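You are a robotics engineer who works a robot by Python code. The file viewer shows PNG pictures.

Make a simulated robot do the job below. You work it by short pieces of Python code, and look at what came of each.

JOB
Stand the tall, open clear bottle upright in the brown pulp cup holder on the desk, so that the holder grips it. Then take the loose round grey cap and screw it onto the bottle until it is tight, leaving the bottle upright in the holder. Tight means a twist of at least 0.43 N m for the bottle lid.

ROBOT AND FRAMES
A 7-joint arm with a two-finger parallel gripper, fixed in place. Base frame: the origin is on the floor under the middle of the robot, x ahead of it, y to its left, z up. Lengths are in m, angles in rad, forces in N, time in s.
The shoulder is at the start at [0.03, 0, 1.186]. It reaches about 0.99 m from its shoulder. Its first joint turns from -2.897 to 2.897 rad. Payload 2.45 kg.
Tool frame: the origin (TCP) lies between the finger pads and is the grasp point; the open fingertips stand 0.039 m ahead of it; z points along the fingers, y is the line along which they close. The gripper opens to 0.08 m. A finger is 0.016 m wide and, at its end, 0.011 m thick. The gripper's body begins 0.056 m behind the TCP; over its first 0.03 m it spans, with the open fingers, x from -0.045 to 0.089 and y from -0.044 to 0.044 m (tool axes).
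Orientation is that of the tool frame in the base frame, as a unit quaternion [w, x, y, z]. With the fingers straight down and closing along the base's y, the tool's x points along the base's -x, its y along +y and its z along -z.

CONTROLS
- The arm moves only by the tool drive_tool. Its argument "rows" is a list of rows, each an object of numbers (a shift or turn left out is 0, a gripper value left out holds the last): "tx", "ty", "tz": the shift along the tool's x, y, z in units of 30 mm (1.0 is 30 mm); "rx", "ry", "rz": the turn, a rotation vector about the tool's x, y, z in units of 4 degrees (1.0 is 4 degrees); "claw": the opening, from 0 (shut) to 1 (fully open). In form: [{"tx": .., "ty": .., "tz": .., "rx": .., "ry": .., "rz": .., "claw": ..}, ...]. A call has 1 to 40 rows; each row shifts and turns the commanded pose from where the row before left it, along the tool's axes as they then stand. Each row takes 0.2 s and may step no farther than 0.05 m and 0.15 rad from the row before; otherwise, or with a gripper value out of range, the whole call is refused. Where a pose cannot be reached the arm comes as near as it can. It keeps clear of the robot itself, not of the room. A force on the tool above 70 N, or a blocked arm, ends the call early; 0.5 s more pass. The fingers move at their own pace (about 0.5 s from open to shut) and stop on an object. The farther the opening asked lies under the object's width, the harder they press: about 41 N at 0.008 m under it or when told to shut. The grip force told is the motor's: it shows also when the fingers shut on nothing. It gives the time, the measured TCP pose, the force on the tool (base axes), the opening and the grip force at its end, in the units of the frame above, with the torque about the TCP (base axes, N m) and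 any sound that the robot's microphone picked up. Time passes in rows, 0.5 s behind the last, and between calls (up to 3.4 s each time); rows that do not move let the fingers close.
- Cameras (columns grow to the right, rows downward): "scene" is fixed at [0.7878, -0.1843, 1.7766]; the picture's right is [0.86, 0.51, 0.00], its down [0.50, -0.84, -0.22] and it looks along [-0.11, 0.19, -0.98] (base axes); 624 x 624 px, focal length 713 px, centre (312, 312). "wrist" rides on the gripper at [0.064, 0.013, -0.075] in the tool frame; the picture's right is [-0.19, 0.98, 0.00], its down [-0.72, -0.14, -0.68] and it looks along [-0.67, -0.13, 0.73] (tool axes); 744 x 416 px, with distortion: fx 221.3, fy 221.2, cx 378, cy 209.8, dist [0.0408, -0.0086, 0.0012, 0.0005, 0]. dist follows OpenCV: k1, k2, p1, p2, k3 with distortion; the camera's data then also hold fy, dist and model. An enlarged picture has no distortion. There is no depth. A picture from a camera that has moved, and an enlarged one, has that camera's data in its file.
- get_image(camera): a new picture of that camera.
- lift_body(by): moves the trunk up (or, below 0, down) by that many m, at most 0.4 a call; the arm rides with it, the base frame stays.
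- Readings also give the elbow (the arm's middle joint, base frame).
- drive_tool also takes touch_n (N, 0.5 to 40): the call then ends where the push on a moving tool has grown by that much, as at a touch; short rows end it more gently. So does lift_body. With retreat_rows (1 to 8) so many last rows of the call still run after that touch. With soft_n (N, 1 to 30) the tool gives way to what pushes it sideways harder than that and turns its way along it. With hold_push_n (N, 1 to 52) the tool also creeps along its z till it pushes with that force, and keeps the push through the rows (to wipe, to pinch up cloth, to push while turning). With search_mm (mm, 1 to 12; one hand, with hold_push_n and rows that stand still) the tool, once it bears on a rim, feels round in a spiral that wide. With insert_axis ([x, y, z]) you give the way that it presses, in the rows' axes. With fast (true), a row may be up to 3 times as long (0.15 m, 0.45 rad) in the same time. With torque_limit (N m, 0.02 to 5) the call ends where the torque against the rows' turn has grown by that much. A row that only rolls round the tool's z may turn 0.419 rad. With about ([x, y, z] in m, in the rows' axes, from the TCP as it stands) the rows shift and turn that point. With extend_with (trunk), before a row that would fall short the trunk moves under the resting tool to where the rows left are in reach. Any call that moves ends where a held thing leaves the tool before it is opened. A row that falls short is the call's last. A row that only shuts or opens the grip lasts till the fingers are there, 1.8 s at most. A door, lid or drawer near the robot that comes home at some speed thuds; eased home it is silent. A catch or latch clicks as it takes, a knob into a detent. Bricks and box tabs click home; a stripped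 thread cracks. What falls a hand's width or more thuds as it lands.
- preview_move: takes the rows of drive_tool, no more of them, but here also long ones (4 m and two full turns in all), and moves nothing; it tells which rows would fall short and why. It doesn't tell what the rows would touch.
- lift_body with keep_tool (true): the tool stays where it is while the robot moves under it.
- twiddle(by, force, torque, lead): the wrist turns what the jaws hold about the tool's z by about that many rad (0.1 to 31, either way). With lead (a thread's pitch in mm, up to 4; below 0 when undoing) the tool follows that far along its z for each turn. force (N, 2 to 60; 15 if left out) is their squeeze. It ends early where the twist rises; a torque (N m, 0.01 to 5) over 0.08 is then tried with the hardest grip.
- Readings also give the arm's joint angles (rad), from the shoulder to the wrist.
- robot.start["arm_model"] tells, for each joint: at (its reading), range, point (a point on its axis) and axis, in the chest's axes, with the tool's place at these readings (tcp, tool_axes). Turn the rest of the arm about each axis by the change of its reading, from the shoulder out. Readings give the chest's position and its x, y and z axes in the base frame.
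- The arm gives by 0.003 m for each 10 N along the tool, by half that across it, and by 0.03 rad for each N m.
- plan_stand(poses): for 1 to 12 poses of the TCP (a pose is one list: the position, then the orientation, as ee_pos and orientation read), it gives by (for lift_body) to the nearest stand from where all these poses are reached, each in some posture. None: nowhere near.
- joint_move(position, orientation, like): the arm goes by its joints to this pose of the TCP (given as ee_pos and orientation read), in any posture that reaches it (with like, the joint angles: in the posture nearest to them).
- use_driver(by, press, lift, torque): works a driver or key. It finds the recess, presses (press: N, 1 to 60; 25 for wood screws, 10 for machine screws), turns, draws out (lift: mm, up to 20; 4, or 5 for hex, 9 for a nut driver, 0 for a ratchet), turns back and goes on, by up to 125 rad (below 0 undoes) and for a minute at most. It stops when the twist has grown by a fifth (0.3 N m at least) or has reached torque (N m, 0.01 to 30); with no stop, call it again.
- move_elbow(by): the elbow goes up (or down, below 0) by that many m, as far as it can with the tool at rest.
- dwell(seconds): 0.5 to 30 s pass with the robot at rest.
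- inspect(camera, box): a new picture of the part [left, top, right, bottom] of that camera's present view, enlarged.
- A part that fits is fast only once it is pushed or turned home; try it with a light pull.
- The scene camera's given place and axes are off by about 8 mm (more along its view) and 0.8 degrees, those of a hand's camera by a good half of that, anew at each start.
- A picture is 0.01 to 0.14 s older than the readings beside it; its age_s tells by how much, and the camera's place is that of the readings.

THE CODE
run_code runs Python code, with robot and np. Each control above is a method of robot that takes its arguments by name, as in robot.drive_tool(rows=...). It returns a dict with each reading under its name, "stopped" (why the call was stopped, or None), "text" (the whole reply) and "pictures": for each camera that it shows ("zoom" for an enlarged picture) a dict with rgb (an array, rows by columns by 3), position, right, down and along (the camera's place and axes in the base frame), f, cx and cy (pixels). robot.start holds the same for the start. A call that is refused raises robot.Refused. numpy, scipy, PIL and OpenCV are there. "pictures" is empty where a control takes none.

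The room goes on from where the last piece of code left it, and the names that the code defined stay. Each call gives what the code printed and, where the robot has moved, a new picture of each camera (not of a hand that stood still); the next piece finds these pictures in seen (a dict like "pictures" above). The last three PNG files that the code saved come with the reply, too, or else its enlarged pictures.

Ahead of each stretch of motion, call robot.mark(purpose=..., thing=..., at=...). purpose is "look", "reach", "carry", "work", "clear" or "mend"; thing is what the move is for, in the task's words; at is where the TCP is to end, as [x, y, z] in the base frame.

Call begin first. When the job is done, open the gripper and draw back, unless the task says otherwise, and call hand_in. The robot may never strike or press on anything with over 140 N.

Request:
begin()

```text
The code runs in /workdir/runs/start0.
t: 0.0
ee_pos: [0.3775, -0.2924, 1.1554]
orientation: [0.0, 0.0, 1.0, 0.001]
ft_force: [0.2, 0.2, -1.9]
ft_torque: [-0.01, -0.04, -0.01]
width: 0.08
finger_force: 0.0
joint angles: [0.532, 0.258, -0.194, 2.009, 0.063, 0.88, -0.759]
elbow: [0.1461, -0.0792, 1.5688]
trunk travel left (down, up): [-0.215, 0.325]
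chest position: [0.0013, -0.0008, 1.1857]
chest axes: [[1.0, -0.0002, -0.0003], [0.0002, 1.0, 0.0001], [0.0003, -0.0001, 1.0]]
at 0 s; pictures: scene, wrist
```

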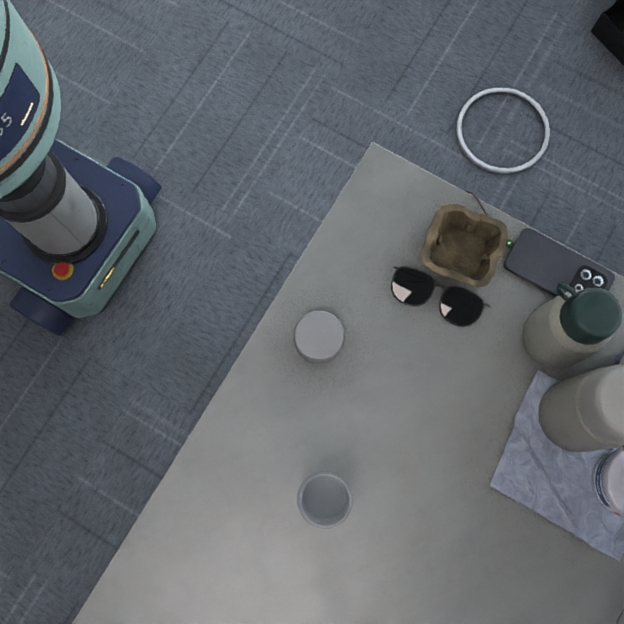

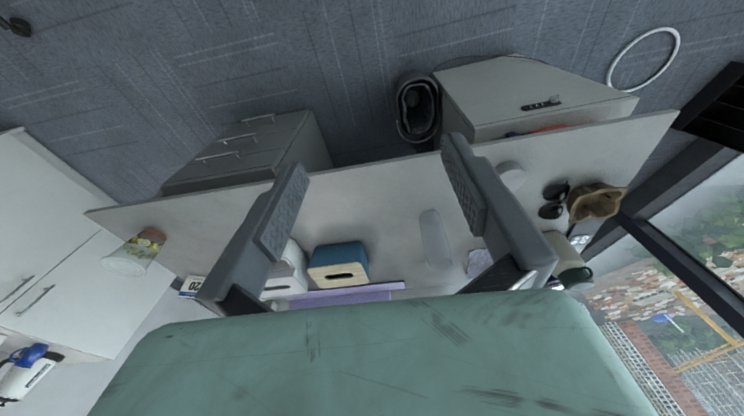

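```python
import numpy as np, cv2, json
from PIL import Image
s=robot.start
for k,v in s.items():
    if k not in('pictures',): print(k,v)
for c,p in s['pictures'].items():
    print(c,{k:v for k,v in p.items() if k!='rgb'})
Z={}
Z['s_bottle']=robot.inspect(camera='scene',box=[270,440,380,550])['pictures']['zoom']
Z['s_cap']=robot.inspect(camera='scene',box=[268,285,372,389])['pictures']['zoom']
Z['s_holder']=robot.inspect(camera='scene',box=[385,180,535,330])['pictures']['zoom']
for c,p in Z.items():
    print(c,p['rgb'].shape,{k:v for k,v in p.items() if k!='rgb'})
```

```text
stopped None
text t: 0.0
ee_pos: [0.3775, -0.2924, 1.1554]
orientation: [0.0, 0.0, 1.0, 0.001]
ft_force: [0.2, 0.2, -1.9]
ft_torque: [-0.01, -0.04, -0.01]
width: 0.08
finger_force: 0.0
joint angles: [0.532, 0.258, -0.194, 2.009, 0.063, 0.88, -0.759]
elbow: [0.1461, -0.0792, 1.5688]
trunk travel left (down, up): [-0.215, 0.325]
chest position: [0.0013, -0.0008, 1.1857]
chest axes: [[1.0, -0.0002, -0.0003], [0.0002, 1.0, 0.0001], [0.0003, -0.0001, 1.0]]
t 0.0
ee_pos [0.3775, -0.2924, 1.1554]
orientation [0.0, 0.0, 1.0, 0.001]
ft_force [0.2, 0.2, -1.9]
ft_torque [-0.01, -0.04, -0.01]
width 0.08
finger_force 0.0
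joint angles [0.532, 0.258, -0.194, 2.009, 0.063, 0.88, -0.759]
elbow [0.1461, -0.0792, 1.5688]
trunk travel left (down, up) [-0.215, 0.325]
chest position [0.0013, -0.0008, 1.1857]
chest axes [[1.0, -0.0002, -0.0003], [0.0002, 1.0, 0.0001], [0.0003, -0.0001, 1.0]]
arm_model {'at': [0.53163, 0.25761, -0.19286, 2.0094, 0.06318, 0.88, -0.75852], 'range': [[-2.86234, 2.86234], [-1.46608, 2.05949], [-2.56563, 2.56563], [0.03491, 2.56563], [-2.86234, 2.86234], [-2.00713, 2.00713], [-3.00197, 3.00197]], 'point': [[0.0297, 0.0001, -0.1728], [0.0297, 0.0001, 0.0003], [0.0564, -0.0156, 0.118], [0.1472, -0.0779, 0.3826], [0.2342, -0.1569, 0.3368], [0.3766, -0.2919, 0.1746], [0.3766, -0.2919, 0.1046]], 'axis': [[0.0003, -0.0001, -1.0], [0.5069, 0.862, 0.0001], [0.2194, -0.1291, 0.9671], [0.6573, 0.752, -0.0487], [0.5595, -0.5304, -0.6369], [0.6879, 0.7258, -0.0001], [0.0002, -0.0002, -1.0]], 'slides': [False, False, False, False, False, False, False], 'tcp': [0.3767, -0.292, -0.029], 'tool_axes': [[-1.0, 0.0001, -0.0002], [0.0001, 1.0, -0.0002], [0.0002, -0.0002, -1.0]]}
scene {'position': array([ 0.7878, -0.1843,  1.7766]), 'right': array([0.8612, 0.5082, 0.    ]), 'down': array([ 0.4957, -0.84  , -0.2205]), 'along': array([-0.112 ,  0.1899, -0.9754]), 'f': 712.6, 'cx': 312.0, 'cy': 312.0, 'age_s': 0.046}
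wrist {'position': array([ 0.3133, -0.2795,  1.2305]), 'right': array([ 1.938e-01,  9.810e-01, -7.000e-04]), 'down': array([ 0.7189, -0.1416,  0.6805]), 'along': array([ 0.6674, -0.1324, -0.7327]), 'f': 221.3, 'cx': 378.0, 'cy': 209.8, 'fy': 221.2, 'dist': array([ 0.0408, -0.0086,  0.0012,  0.0005,  0.    ]), 'model': 'radial', 'age_s': 0.043}
s_bottle (624, 624, 3) {'position': array([ 0.7878, -0.1843,  1.7766]), 'right': array([0.8612, 0.5082, 0.    ]), 'down': array([ 0.4957, -0.84  , -0.2205]), 'along': array([-0.112 ,  0.1899, -0.9754]), 'f': 4042.2, 'cx': 238.3, 'cy': -726.1, 'age_s': 0.046}
s_cap (624, 624, 3) {'position': array([ 0.7878, -0.1843,  1.7766]), 'right': array([0.8612, 0.5082, 0.    ]), 'down': array([ 0.4957, -0.84  , -0.2205]), 'along': array([-0.112 ,  0.1899, -0.9754]), 'f': 4275.4, 'cx': 264.0, 'cy': 162.0, 'age_s': 0.046}
s_holder (624, 624, 3) {'position': array([ 0.7878, -0.1843,  1.7766]), 'right': array([0.8612, 0.5082, 0.    ]), 'down': array([ 0.4957, -0.84  , -0.2205]), 'along': array([-0.112 ,  0.1899, -0.9754]), 'f': 2964.3, 'cx': -303.7, 'cy': 549.1, 'age_s': 0.046}
at 0 s; pictures: 002_zoom.png, 003_zoom.png, 004_zoom.png
```

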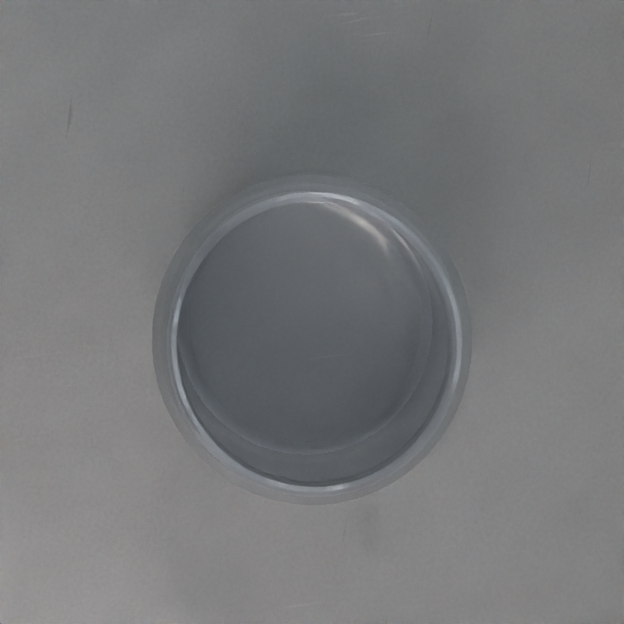

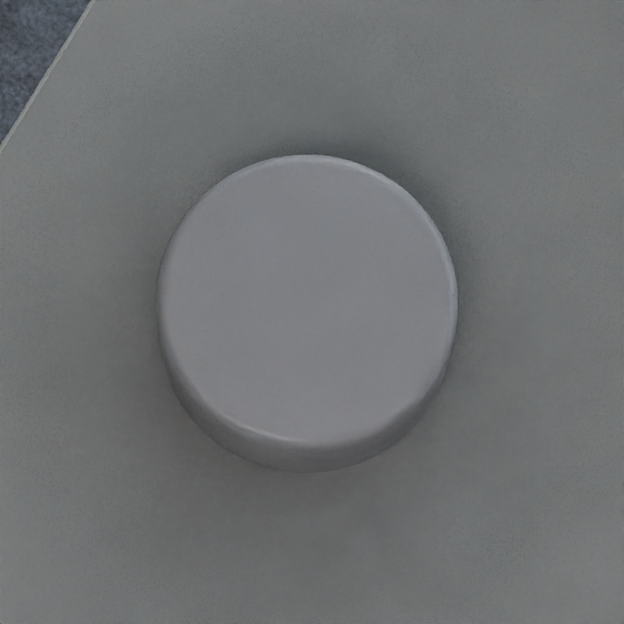

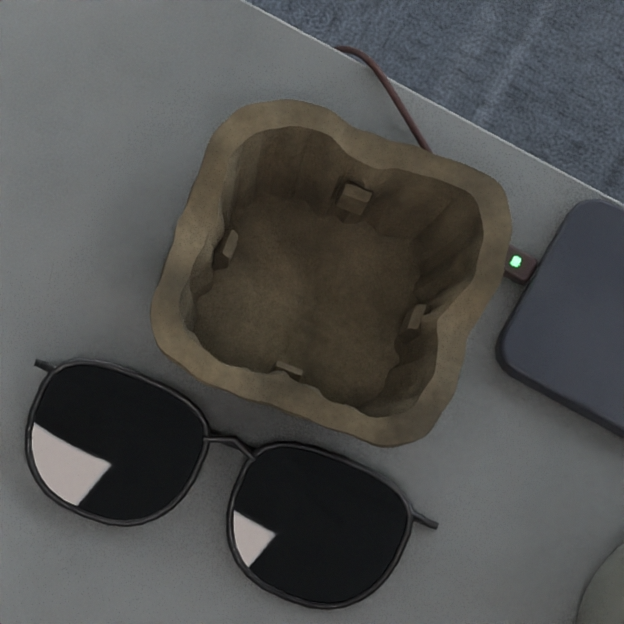

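```python
Z['w_bottle']=robot.inspect(camera='wrist',box=[385,190,485,290])['pictures']['zoom']
Z['w_cap']=robot.inspect(camera='wrist',box=[470,135,560,225])['pictures']['zoom']
Z['w_holder']=robot.inspect(camera='wrist',box=[530,100,690,260])['pictures']['zoom']
for c,p in Z.items():
    if c[0]=='w': print(c,p['rgb'].shape,{k:v for k,v in p.items() if k!='rgb'})
```

```text
w_bottle (417, 744, 3) {'position': array([ 0.3133, -0.2795,  1.2305]), 'right': array([ 1.938e-01,  9.810e-01, -7.000e-04]), 'down': array([ 0.7189, -0.1416,  0.6805]), 'along': array([ 0.6674, -0.1324, -0.7327]), 'f': 927.4, 'cx': 135.3, 'cy': 82.9, 'age_s': 0.043}
w_cap (417, 744, 3) {'position': array([ 0.3133, -0.2795,  1.2305]), 'right': array([ 1.938e-01,  9.810e-01, -7.000e-04]), 'down': array([ 0.7189, -0.1416,  0.6805]), 'along': array([ 0.6674, -0.1324, -0.7327]), 'f': 1034.9, 'cx': -256.6, 'cy': 346.5, 'age_s': 0.043}
w_holder (417, 744, 3) {'position': array([ 0.3133, -0.2795,  1.2305]), 'right': array([ 1.938e-01,  9.810e-01, -7.000e-04]), 'down': array([ 0.7189, -0.1416,  0.6805]), 'along': array([ 0.6674, -0.1324, -0.7327]), 'f': 588.9, 'cx': -221.9, 'cy': 286.0, 'age_s': 0.043}
at 0 s; pictures: 005_zoom.png, 006_zoom.png, 007_zoom.png
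```

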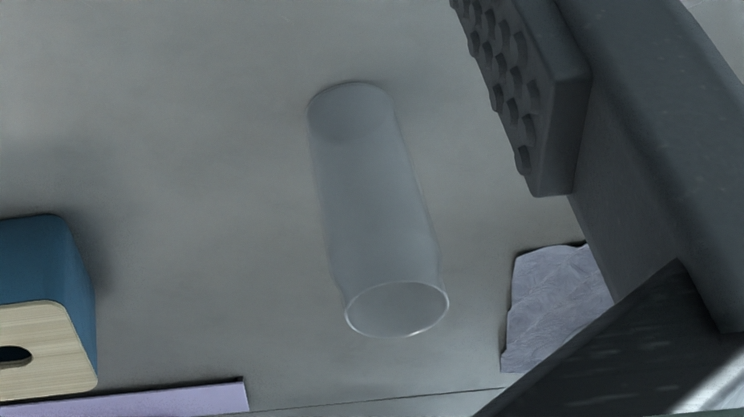

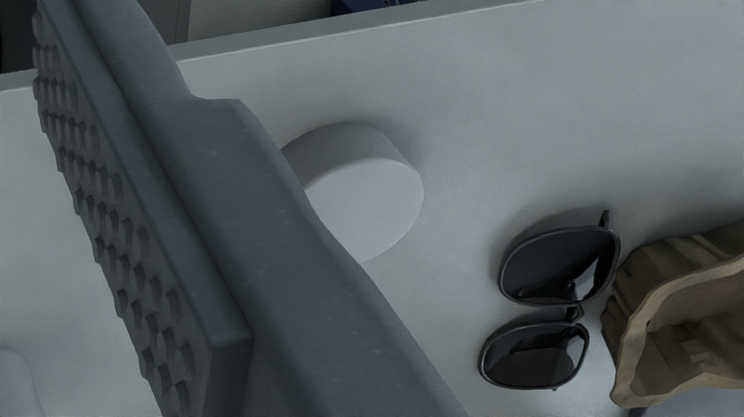

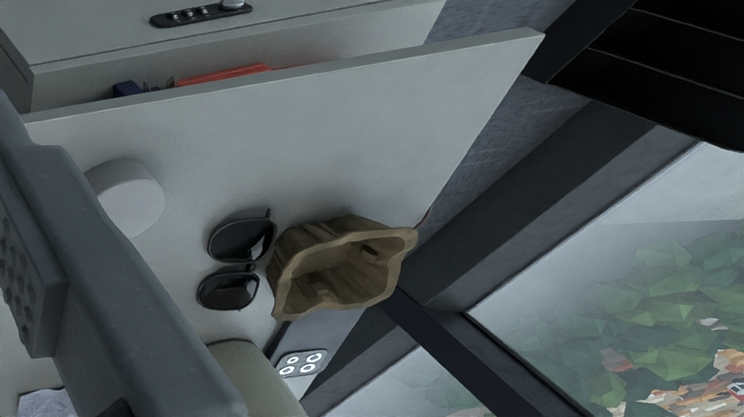

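```python
from scipy.spatial.transform import Rotation as Rot
from scipy.optimize import least_squares
np.set_printoptions(precision=4,suppress=True,linewidth=150)
def camR(p): return np.array([p['right'],p['down'],p['along']]).T
def ray(p,u,v):
    if 'dist' in p and p['dist'] is not None:
        K=np.array([[p['f'],0,p['cx']],[0,p['fy'],p['cy']],[0,0,1.]])
        xy=cv2.undistortPointsIter(np.array([[[u,v]]],float),K,np.array(p['dist'],float),None,None,(3,100,1e-9))[0,0]
    else: xy=np.array([(u-p['cx'])/p['f'],(v-p['cy'])/p['f']])
    d=camR(p)@np.array([xy[0],xy[1],1.]); return np.array(p['position'],float),d/np.linalg.norm(d)
def proj(p,X):
    X=np.atleast_2d(X); c=(X-p['position'])@camR(p)
    if 'dist' in p and p['dist'] is not None:
        K=np.array([[p['f'],0,p['cx']],[0,p['fy'],p['cy']],[0,0,1.]])
        return cv2.projectPoints(c,np.zeros(3),np.zeros(3),K,np.array(p['dist'],float))[0][:,0]
    return np.c_[p['cx']+p['f']*c[:,0]/c[:,2],p['cy']+p['f']*c[:,1]/c[:,2]]
def onz(p,u,v,z):
    o,d=ray(p,u,v); return o+d*(z-o[2])/d[2]
def tri(*obs):
    A=np.zeros((3,3));b=np.zeros(3);rs=[]
    for p,u,v in obs:
        o,d=ray(p,u,v);M=np.eye(3)-np.outer(d,d);A+=M;b+=M@o;rs.append((o,M))
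    X=np.linalg.solve(A,b); return X,[round(float(np.linalg.norm(M@(X-o))),4) for o,M in rs]
S0=s['pictures']['scene'];W0=s['pictures']['wrist']
print('corner',tri((S0,373,142),(Z['w_holder'],545,34)))
print('bottle top',tri((Z['s_bottle'],316,342),(Z['w_bottle'],397,309)))
print('bottle bot',tri((Z['s_bottle'],306,323),(Z['w_bottle'],350,112)))
print('cap top',tri((Z['s_cap'],309,300),(Z['w_cap'],358,212)))
print('napkin corner',tri((S0,490,486),(Z['w_bottle'],515,256)))
print('holder tab',tri((Z['s_holder'],355,195),(Z['w_holder'],370,253)))
print('holder tab2',tri((Z['s_holder'],420,318),(Z['w_holder'],322,292)))
print('holder corner',tri((Z['s_holder'],415,440),(Z['w_holder'],275,318)))
print('holder corner',tri((Z['s_holder'],238,108),(Z['w_holder'],415,231)))
```

```text
corner (array([0.6107, 0.3065, 0.7325]), [0.0001, 0.0001])
bottle top (array([ 0.8186, -0.2102,  0.9104]), [0.0073, 0.0073])
bottle bot (array([ 0.82  , -0.2106,  0.7388]), [0.0066, 0.0066])
cap top (array([ 0.6996, -0.0141,  0.7693]), [0.0023, 0.0023])
napkin corner (array([ 1.0133, -0.0794,  0.7483]), [0.0069, 0.0069])
holder tab (array([0.8103, 0.2442, 0.7636]), [0.002, 0.002])
holder tab2 (array([0.8516, 0.2109, 0.7721]), [0.0028, 0.0028])
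holder corner (array([0.87  , 0.165 , 0.7846]), [0.0037, 0.0037])
holder corner (array([0.7589, 0.2405, 0.7917]), [0.0013, 0.0013])
at 0 s; pictures: none, as the robot has not moved
```

```python
def q2R(q): return Rot.from_quat([q[1],q[2],q[3],q[0]]).as_matrix()
def R2q(R):
    q=Rot.from_matrix(R).as_quat(); return [float(q[3]),float(q[0]),float(q[1]),float(q[2])]
Rdown=np.array([[-1,0,0],[0,1,0],[0,0,-1.]])
def Rz(a): return Rot.from_rotvec([0,0,a]).as_matrix()
def Ry(a): return Rot.from_rotvec([0,a,0]).as_matrix()
def Rx(a): return Rot.from_rotvec([a,0,0]).as_matrix()
def ori(yaw,lean):  # degrees; lean>0: fingers point outward (away from the robot)
    return Rz(np.radians(yaw))@Ry(-np.radians(lean))@Rdown
print(ori(0,20))
for nm,P,yaw in [('bottle',[0.82,-0.21,0.88],-15),('holder',[0.8145,0.203,0.91],14.5),('cap',[0.70,-0.014,0.775],0)]:
    for lean in [0,5,8,10,15,20,30,45,60,90]:
        try:
            r=robot.plan_stand(poses=[P+R2q(ori(yaw,lean))]); print(nm,lean,r['text'][:200].replace('\n',' | '))
        except robot.Refused as e: print(nm,lean,'ref',e)
# finger geometry from wrist picture
R0=q2R(s['orientation']);P0=np.array(s['ee_pos'])
for nm,u,v,y in [('R tip',441,136,0.04),('R tip b',441,155,0.04),('R end',474,236,0.04),('R end b',478,207,0.04),('L tip',303,165,-0.04),('L tipb',309,180,-0.04),('L end',278,261,-0.04),('L endb',262,237,-0.04)]:
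    o,d=ray(W0,u,v); o=R0.T@(o-P0); d=R0.T@d; print(nm,o+d*(y-o[1])/d[1])
Z['w_fR']=robot.inspect(camera='wrist',box=[400,120,580,300])['pictures']['zoom']
Z['w_fL']=robot.inspect(camera='wrist',box=[180,150,340,320])['pictures']['zoom']
```

```text
[[-0.9397  0.      0.342 ]
 [ 0.      1.      0.    ]
 [-0.342   0.     -0.9397]]
bottle 0 by: None
bottle 5 by: None
bottle 8 by: None
bottle 10 by: None
bottle 15 by: None
bottle 20 by: None
bottle 30 by: -0.1
bottle 45 by: -0.1
bottle 60 by: -0.2
bottle 90 by: -0.2
holder 0 by: None
holder 5 by: None
holder 8 by: None
holder 10 by: None
holder 15 by: None
holder 20 by: -0.1
holder 30 by: -0.1
holder 45 by: -0.1
holder 60 by: -0.1
holder 90 by: -0.1
cap 0 by: -0.2
cap 5 by: -0.2
cap 8 by: -0.2
cap 10 by: -0.2
cap 15 by: -0.1
cap 20 by: -0.1
cap 30 by: 0.0
cap 45 by: 0.0
cap 60 by: 0.0
cap 90 by: 0.0
R tip [-0.0045  0.04    0.061 ]
R tip b [-0.0181  0.04    0.061 ]
R end [-0.0187  0.04   -0.0102]
R end b [-0.0011  0.04   -0.01  ]
L tip [ 0.0086 -0.04    0.0305]
L tipb [-0.0003 -0.04    0.0289]
L end [-0.0011 -0.04   -0.0246]
L endb [ 0.0116 -0.04   -0.0229]
at 0 s; pictures: scene, wrist, 038_zoom.png, 039_zoom.png
```

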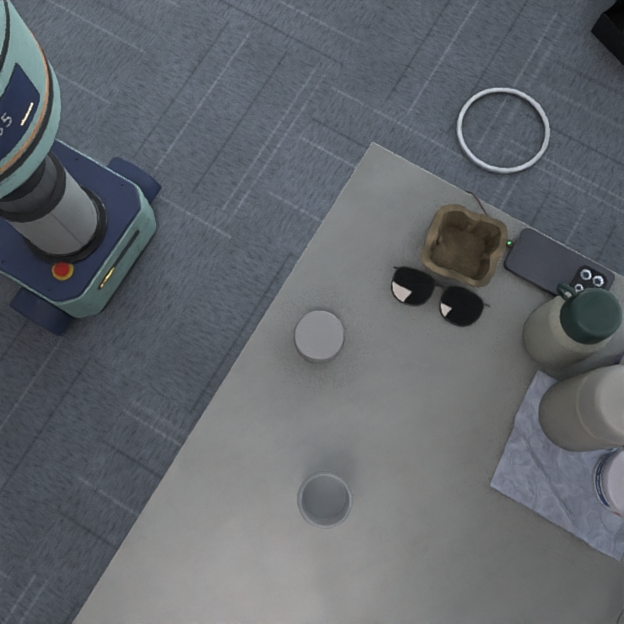

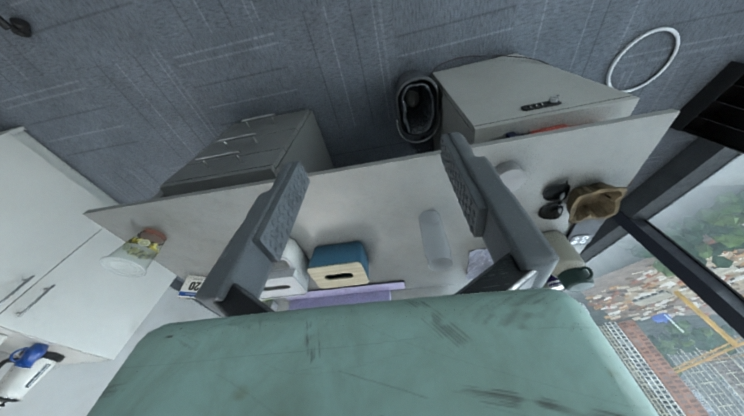

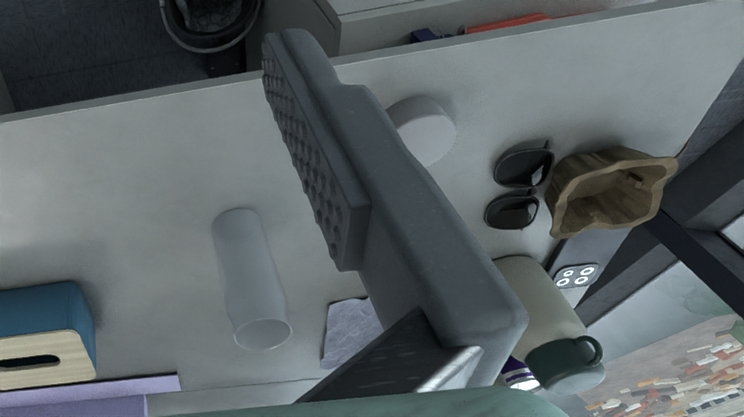

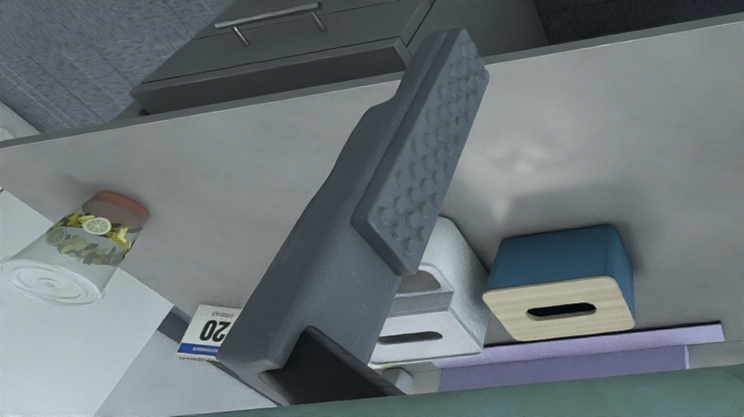

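```python
# nominal wrist camera in tool frame
Rc0=R0.T@camR(W0); U,_,Vt=np.linalg.svd(Rc0); Rc0=U@Vt; pc0=R0.T@(W0['position']-P0); print(pc0,Rc0.T)
fobs=[('w_fR',(267,35),(1,1,'t')),('w_fR',(263,80),(-1,1,'t')),('w_fR',(352,208),(1,1,'b')),('w_fR',(340,270),(-1,1,'b')),
      ('w_fL',(465,28),(1,-1,'t')),('w_fL',(489,75),(-1,-1,'t')),('w_fL',(368,222),(1,-1,'b')),('w_fL',(414,274),(-1,-1,'b'))]
def fres(x):
    Rc=Rot.from_rotvec(x[3:6]).as_matrix()@Rc0; pc=pc0+x[:3]; out=[]
    for k,uv,(sx,sy,t) in fobs:
        X=np.array([sx*x[7],sy*x[8],x[9] if t=='t' else x[6]]); c=Rc.T@(X-pc); p=Z[k]
        out+=[(p['cx']+p['f']*c[0]/c[2]-uv[0])/2,(p['cy']+p['f']*c[1]/c[2]-uv[1])/2]
    return np.r_[out,x[:3]/0.003,x[3:6]/0.006,(x[7]-0.008)/0.001,(x[8]-0.04)/0.0005,(x[9]-0.039)/0.001]
f=least_squares(fres,np.r_[np.zeros(6),-0.02,0.008,0.04,0.039],x_scale=0.001); print(f.x,f.fun)
xf=f.x.copy()
AM=s['arm_model']
def fk(q,chest=np.array([0.0013,-0.0008,1.1857])):
    R=np.eye(3);t=np.zeros(3);pts=[]
    for i in range(7):
        p=np.array(AM['point'][i]);a=np.array(AM['axis'][i]);a=a/np.linalg.norm(a)
        pts.append(R@p+t+chest)
        Ri=Rot.from_rotvec(a*(q[i]-AM['at'][i])).as_matrix()
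        t=R@(p-Ri@p)+t;R=R@Ri
    return R@np.array(AM['tcp'])+t+chest,R@np.array(AM['tool_axes']).T,np.array(pts)
for q4 in [0.035,0.2,0.4,0.6,0.8,1.0]:
    q=list(AM['at']);q[3]=q4;pts=fk(q)[2];print(q4,np.linalg.norm(pts[5]-pts[1]))
def mkrows(poses,P,R,claws=None):
    rows=[]
    for i,(p,r) in enumerate(poses):
        t=R.T@(np.array(p)-P)/0.03; w=Rot.from_matrix(R.T@r).as_rotvec()/np.radians(4)
        row=dict(tx=float(t[0]),ty=float(t[1]),tz=float(t[2]),rx=float(w[0]),ry=float(w[1]),rz=float(w[2]))
        if claws is not None and claws[i] is not None: row['claw']=float(claws[i])
        rows.append(row);P=np.array(p);R=r
    return rows
H=np.array([0.8145,0.203,0.905])
for lean in [30,40]:
    ps=[]
    angs=[0,20,30,40,50,60,40,20,0,-20,-30,-40,-50,-60]
    for a in angs:
        R=ori(14.5+a,lean); ps.append((H-R[:,2]*0.025,R))
    print(lean,robot.preview_move(rows=mkrows(ps,P0,R0))['text'])
```

```text
[ 0.0642  0.0131 -0.0751] [[-0.1938  0.981   0.0027]
 [-0.7189 -0.1402 -0.6808]
 [-0.6675 -0.1339  0.7325]]
[-0.0009  0.0039  0.0006 -0.0049 -0.0011  0.0039 -0.02    0.0068  0.0401  0.0389] [-1.1861 -1.154   1.0155  2.655  -0.5955  0.3221  1.0019 -0.411   0.167  -0.7146 -0.0655 -0.6392  0.5152  0.5583 -0.6656 -0.6041 -0.2879  1.2974
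  0.1902 -0.8247 -0.1764  0.6576 -1.1518  0.1725 -0.0634]
0.035 0.7811496127510846
0.2 0.7838936013162262
0.4 0.7800829211536706
0.6 0.7684904322639879
0.8 0.7492325422660677
1.0 0.7225027137621145
30 every row is in reach
40 every row is in reach
at 0 s; pictures: scene, wrist
```

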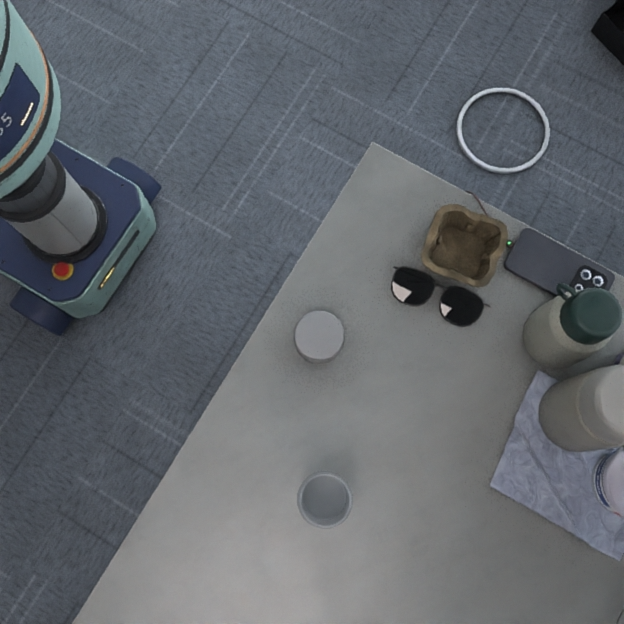

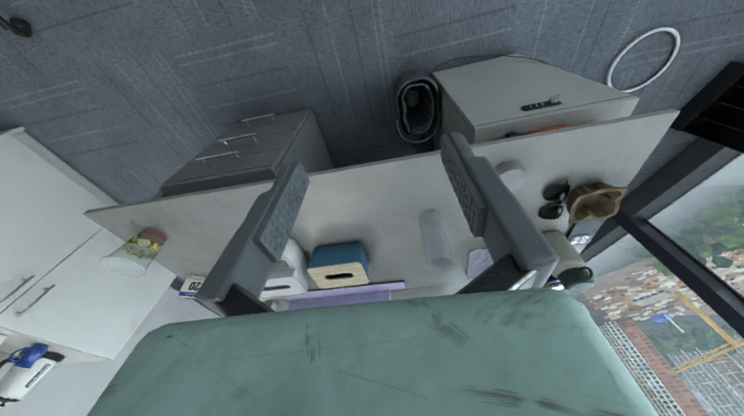

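```python
ST={'P':P0.copy(),'R':R0.copy()}
LOG=[]
def upd(r,show=True):
    ST['P']=np.array(r['ee_pos']);ST['R']=q2R(r['orientation']);ST['r']=r;LOG.append(r)
    if show: print(r['text'])
    return r
POSE={k:(P0.copy(),R0.copy()) for k in Z if k[0]=='w'}
Z['W0']=W0;POSE['W0']=(P0.copy(),R0.copy());Z['S0']=S0
def snap(name,cam,box=None):
    p=robot.get_image(camera=cam)['pictures'][cam] if box is None else robot.inspect(camera=cam,box=[int(b) for b in box])['pictures']['zoom']
    Z[name]=p;POSE[name]=(ST['P'].copy(),ST['R'].copy());return p
# extra scene enlargements while the desk is unobstructed
snap('s_holder2','scene',[414,194,518,298]);snap('s_corner','scene',[330,110,434,214]);snap('s_phone','scene',[520,230,624,334]);snap('s_nap','scene',[470,360,624,514]);snap('s_glass','scene',[388,245,492,349])
robot.mark(purpose='reach',thing='tall open clear bottle',at=[0.81,-0.21,0.878])
upd(robot.lift_body(by=-0.1))
snap('W1','wrist');snap('w1_a','wrist',[385,210,505,330]);snap('w1_b','wrist',[520,150,744,276]);snap('w1_c','wrist',[540,200,700,290])
```

```text
t: 1.9
ee_pos: [0.3771, -0.2913, 1.056]
orientation: [0.0, 0.0, 1.0, 0.001]
ft_force: [-0.1, 0.4, -1.1]
ft_torque: [-0.01, 0.04, -0.01]
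width: 0.08
finger_force: 0.1
joint angles: [0.531, 0.257, -0.194, 2.007, 0.063, 0.883, -0.757]
elbow: [0.1493, -0.0766, 1.4678]
trunk travel left (down, up): [-0.115, 0.425]
chest position: [-0.0003, -0.0003, 1.0865]
chest axes: [[1.0, -0.0002, -0.0003], [0.0002, 1.0, 0.0001], [0.0003, -0.0001, 1.0]]
at 2 s; pictures: scene, wrist, 051_zoom.png, 052_zoom.png, 053_zoom.png
```

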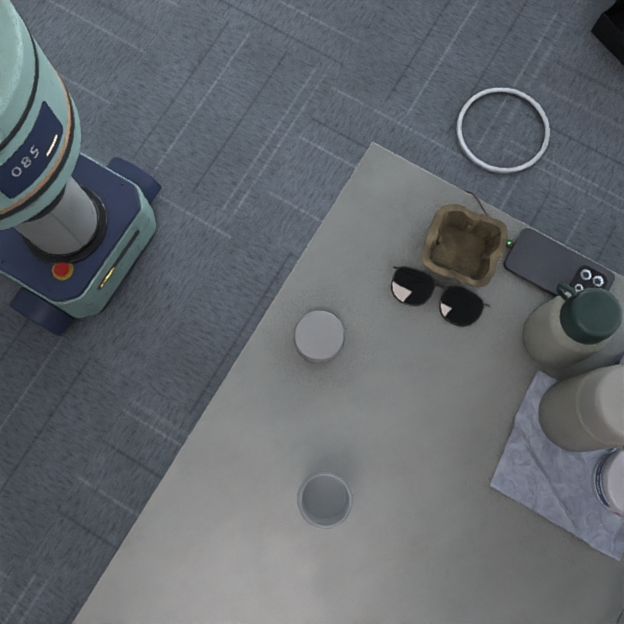

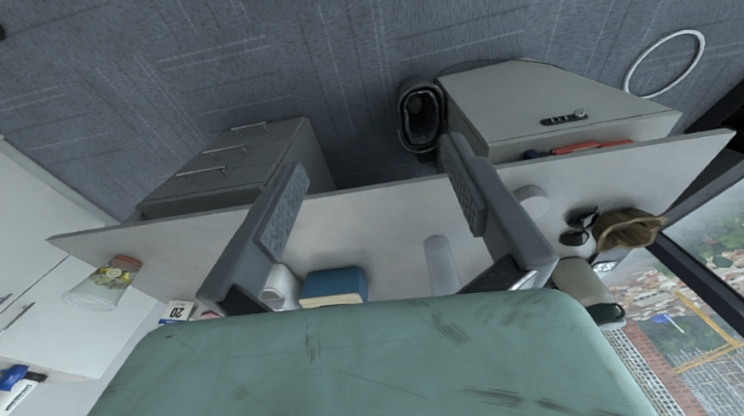

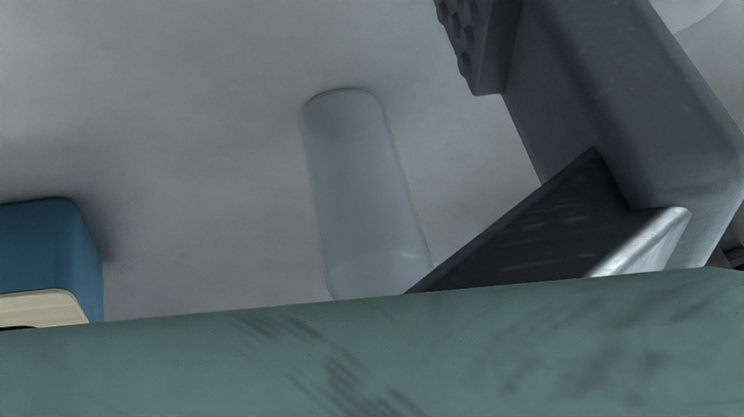

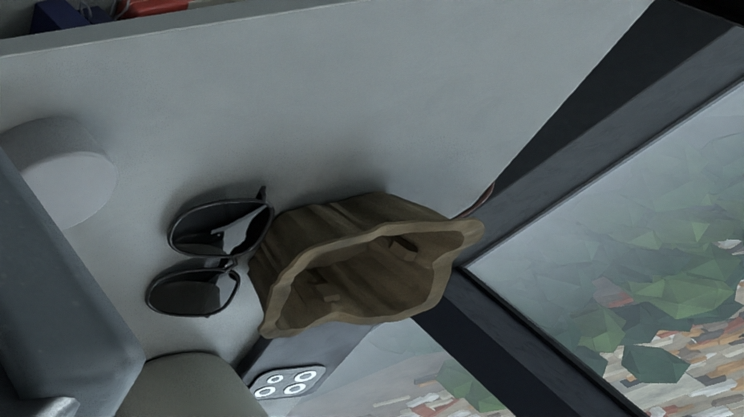

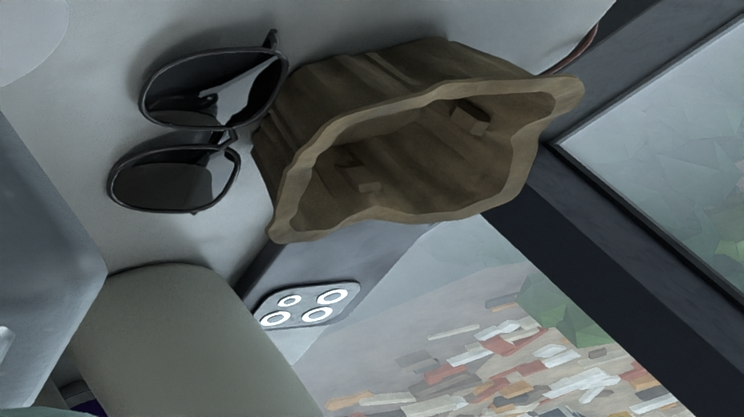

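```python
import time
t0=time.time()
snap('w1_corner','wrist',[650,100,744,153]);snap('w1_box','wrist',[270,250,400,323]);snap('w1_cap','wrist',[485,170,605,237])
print(time.time()-t0)
from scipy.spatial.transform import Slerp
def ease(n):
    u=np.arange(1,n+1)/n; return 0.5-0.5*np.cos(np.pi*u)
def bez(pts,u):
    pts=[np.array(p,float) for p in pts]
    while len(pts)>1: pts=[(1-u)*a+u*b for a,b in zip(pts[:-1],pts[1:])]
    return pts[0]
def path(P1,R1,n,via=(),rend=1.0):
    sl=Slerp([0,1],Rot.from_matrix([ST['R'],R1]))
    return [(bez([ST['P'],*via,P1],u),sl(min(1,u/rend)).as_matrix()) for u in ease(n)]
def go(P1,R1,n,via=(),claws=None,rend=1.0,**kw):
    rows=mkrows(path(P1,R1,n,via,rend),ST['P'],ST['R'],claws)
    r=upd(robot.drive_tool(rows=rows,**kw))
    print('err',ST['P']-np.array(P1),np.degrees(Rot.from_matrix(ST['R']@R1.T).as_rotvec()))
    return r
go([0.71,-0.21,0.94],ori(0,30),14,via=[[0.62,-0.21,0.995]])
snap('W2','wrist');snap('S2','scene')
```

```text
17.321656465530396
t: 5.1
ee_pos: [0.7099, -0.2115, 0.9383]
orientation: [0.259, 0.001, 0.966, -0.001]
ft_force: [-0.3, 0.6, -0.4]
ft_torque: [0.01, 0.0, 0.0]
width: 0.08
finger_force: 0.0
joint angles: [0.415, 0.789, 0.096, 1.541, 0.333, 0.339, -0.651]
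elbow: [0.32, -0.1237, 1.3483]
joints allow a turn about the tool's z of: [4.189, -3.491]
trunk travel left (down, up): [-0.115, 0.425]
chest position: [-0.0002, -0.0002, 1.0864]
chest axes: [[1.0, -0.0002, -0.0004], [0.0002, 1.0, 0.0], [0.0004, 0.0, 1.0]]
err [-0.0001 -0.0015 -0.0017] [-0.081  -0.0178 -0.1403]
at 5 s; pictures: scene, wrist, 055_zoom.png, 056_zoom.png, 057_zoom.png
```

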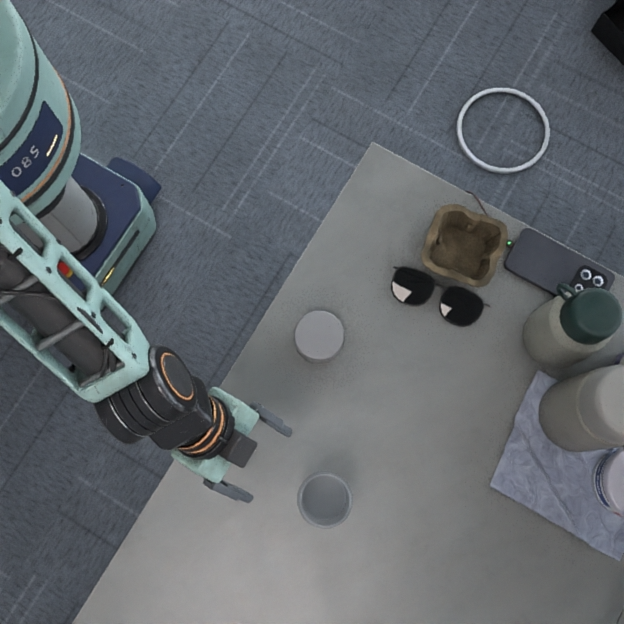

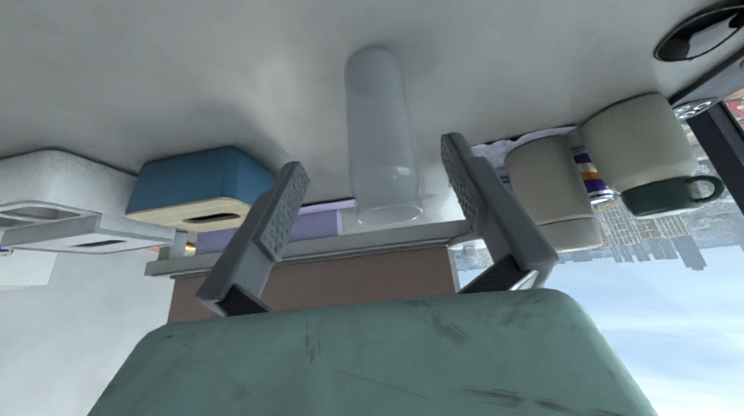

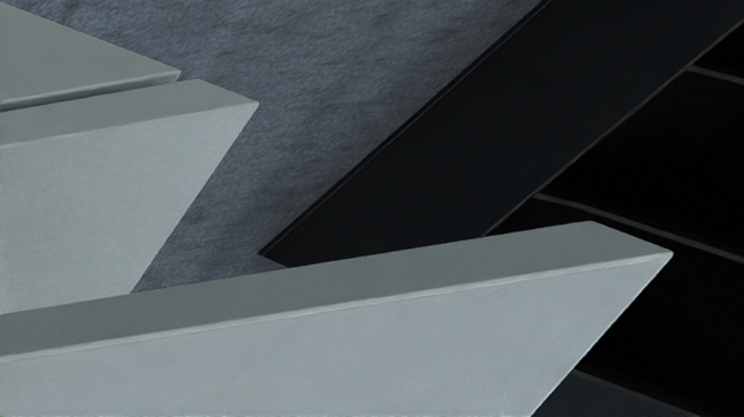

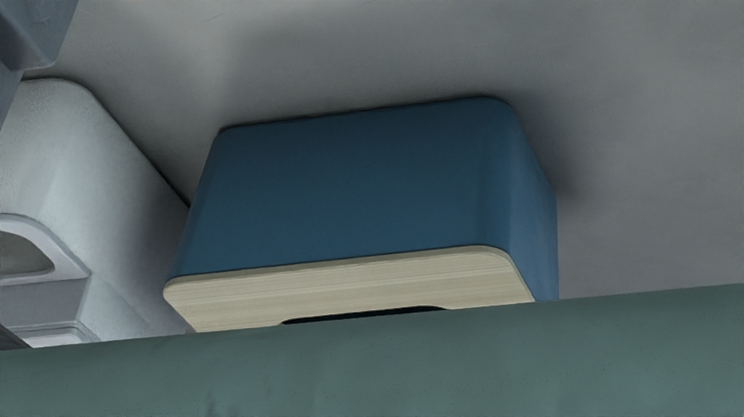

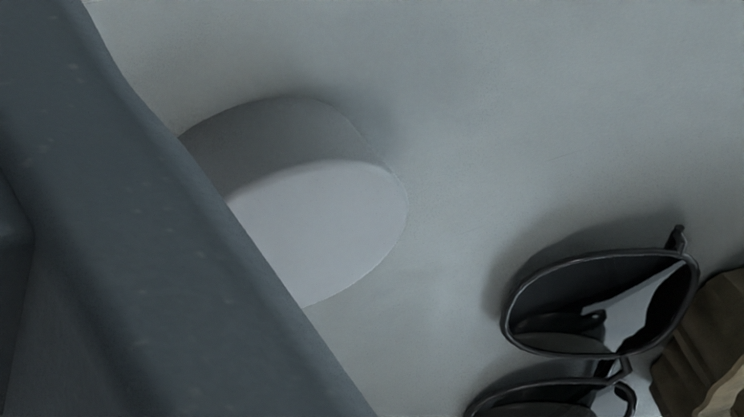

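```python
snap('s2_f','scene',[190,395,305,510]);snap('w2_top','wrist',[315,155,455,233]);snap('w2_bot','wrist',[305,35,445,113])
```

```text
at 5 s; pictures: 062_zoom.png, 063_zoom.png, 064_zoom.png
```

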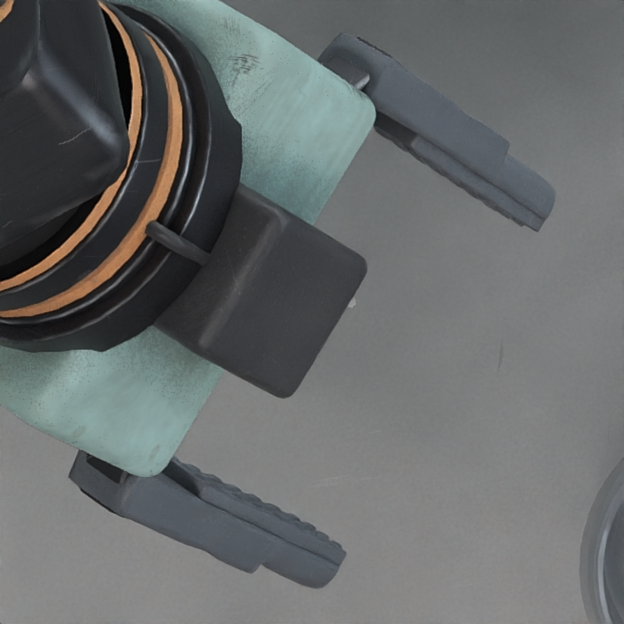

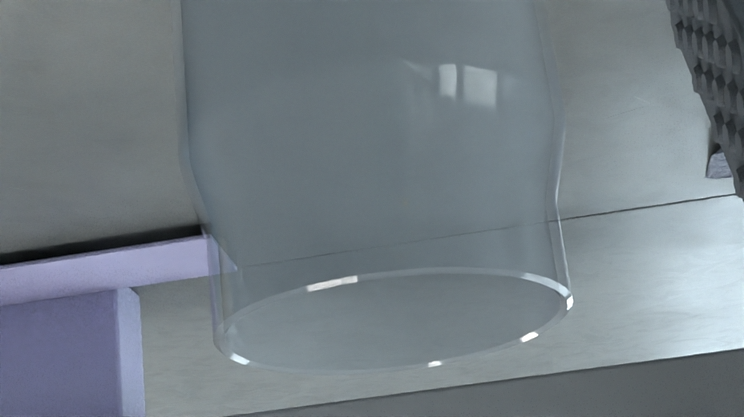

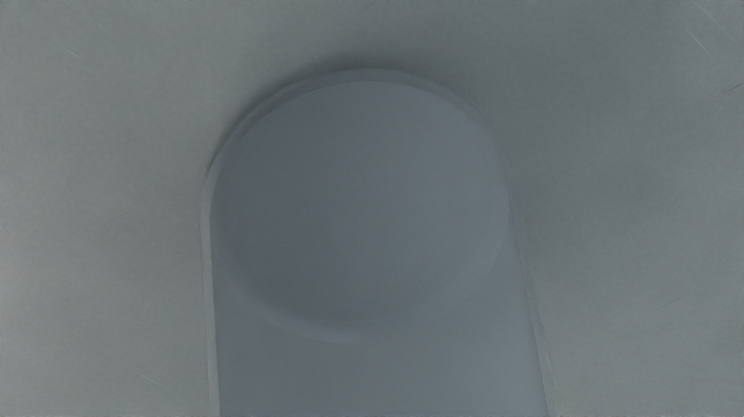

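```python
snap('w2_ph','wrist',[650,80,744,133]);snap('w2_gl','wrist',[620,0,744,70])
def sv(name,img): Image.fromarray(np.asarray(img).astype(np.uint8)).save(name+'.png')
sv('a',np.vstack([Z['w2_ph']['rgb'],Z['w2_gl']['rgb']]))
sv('b',np.hstack([Z['s_phone']['rgb'],Z['s_glass']['rgb']]))
sv('c',np.hstack([Z['s_holder2']['rgb'],Z['s_corner']['rgb']]))
```

```text
at 5 s; pictures: a.png, b.png, c.png
```

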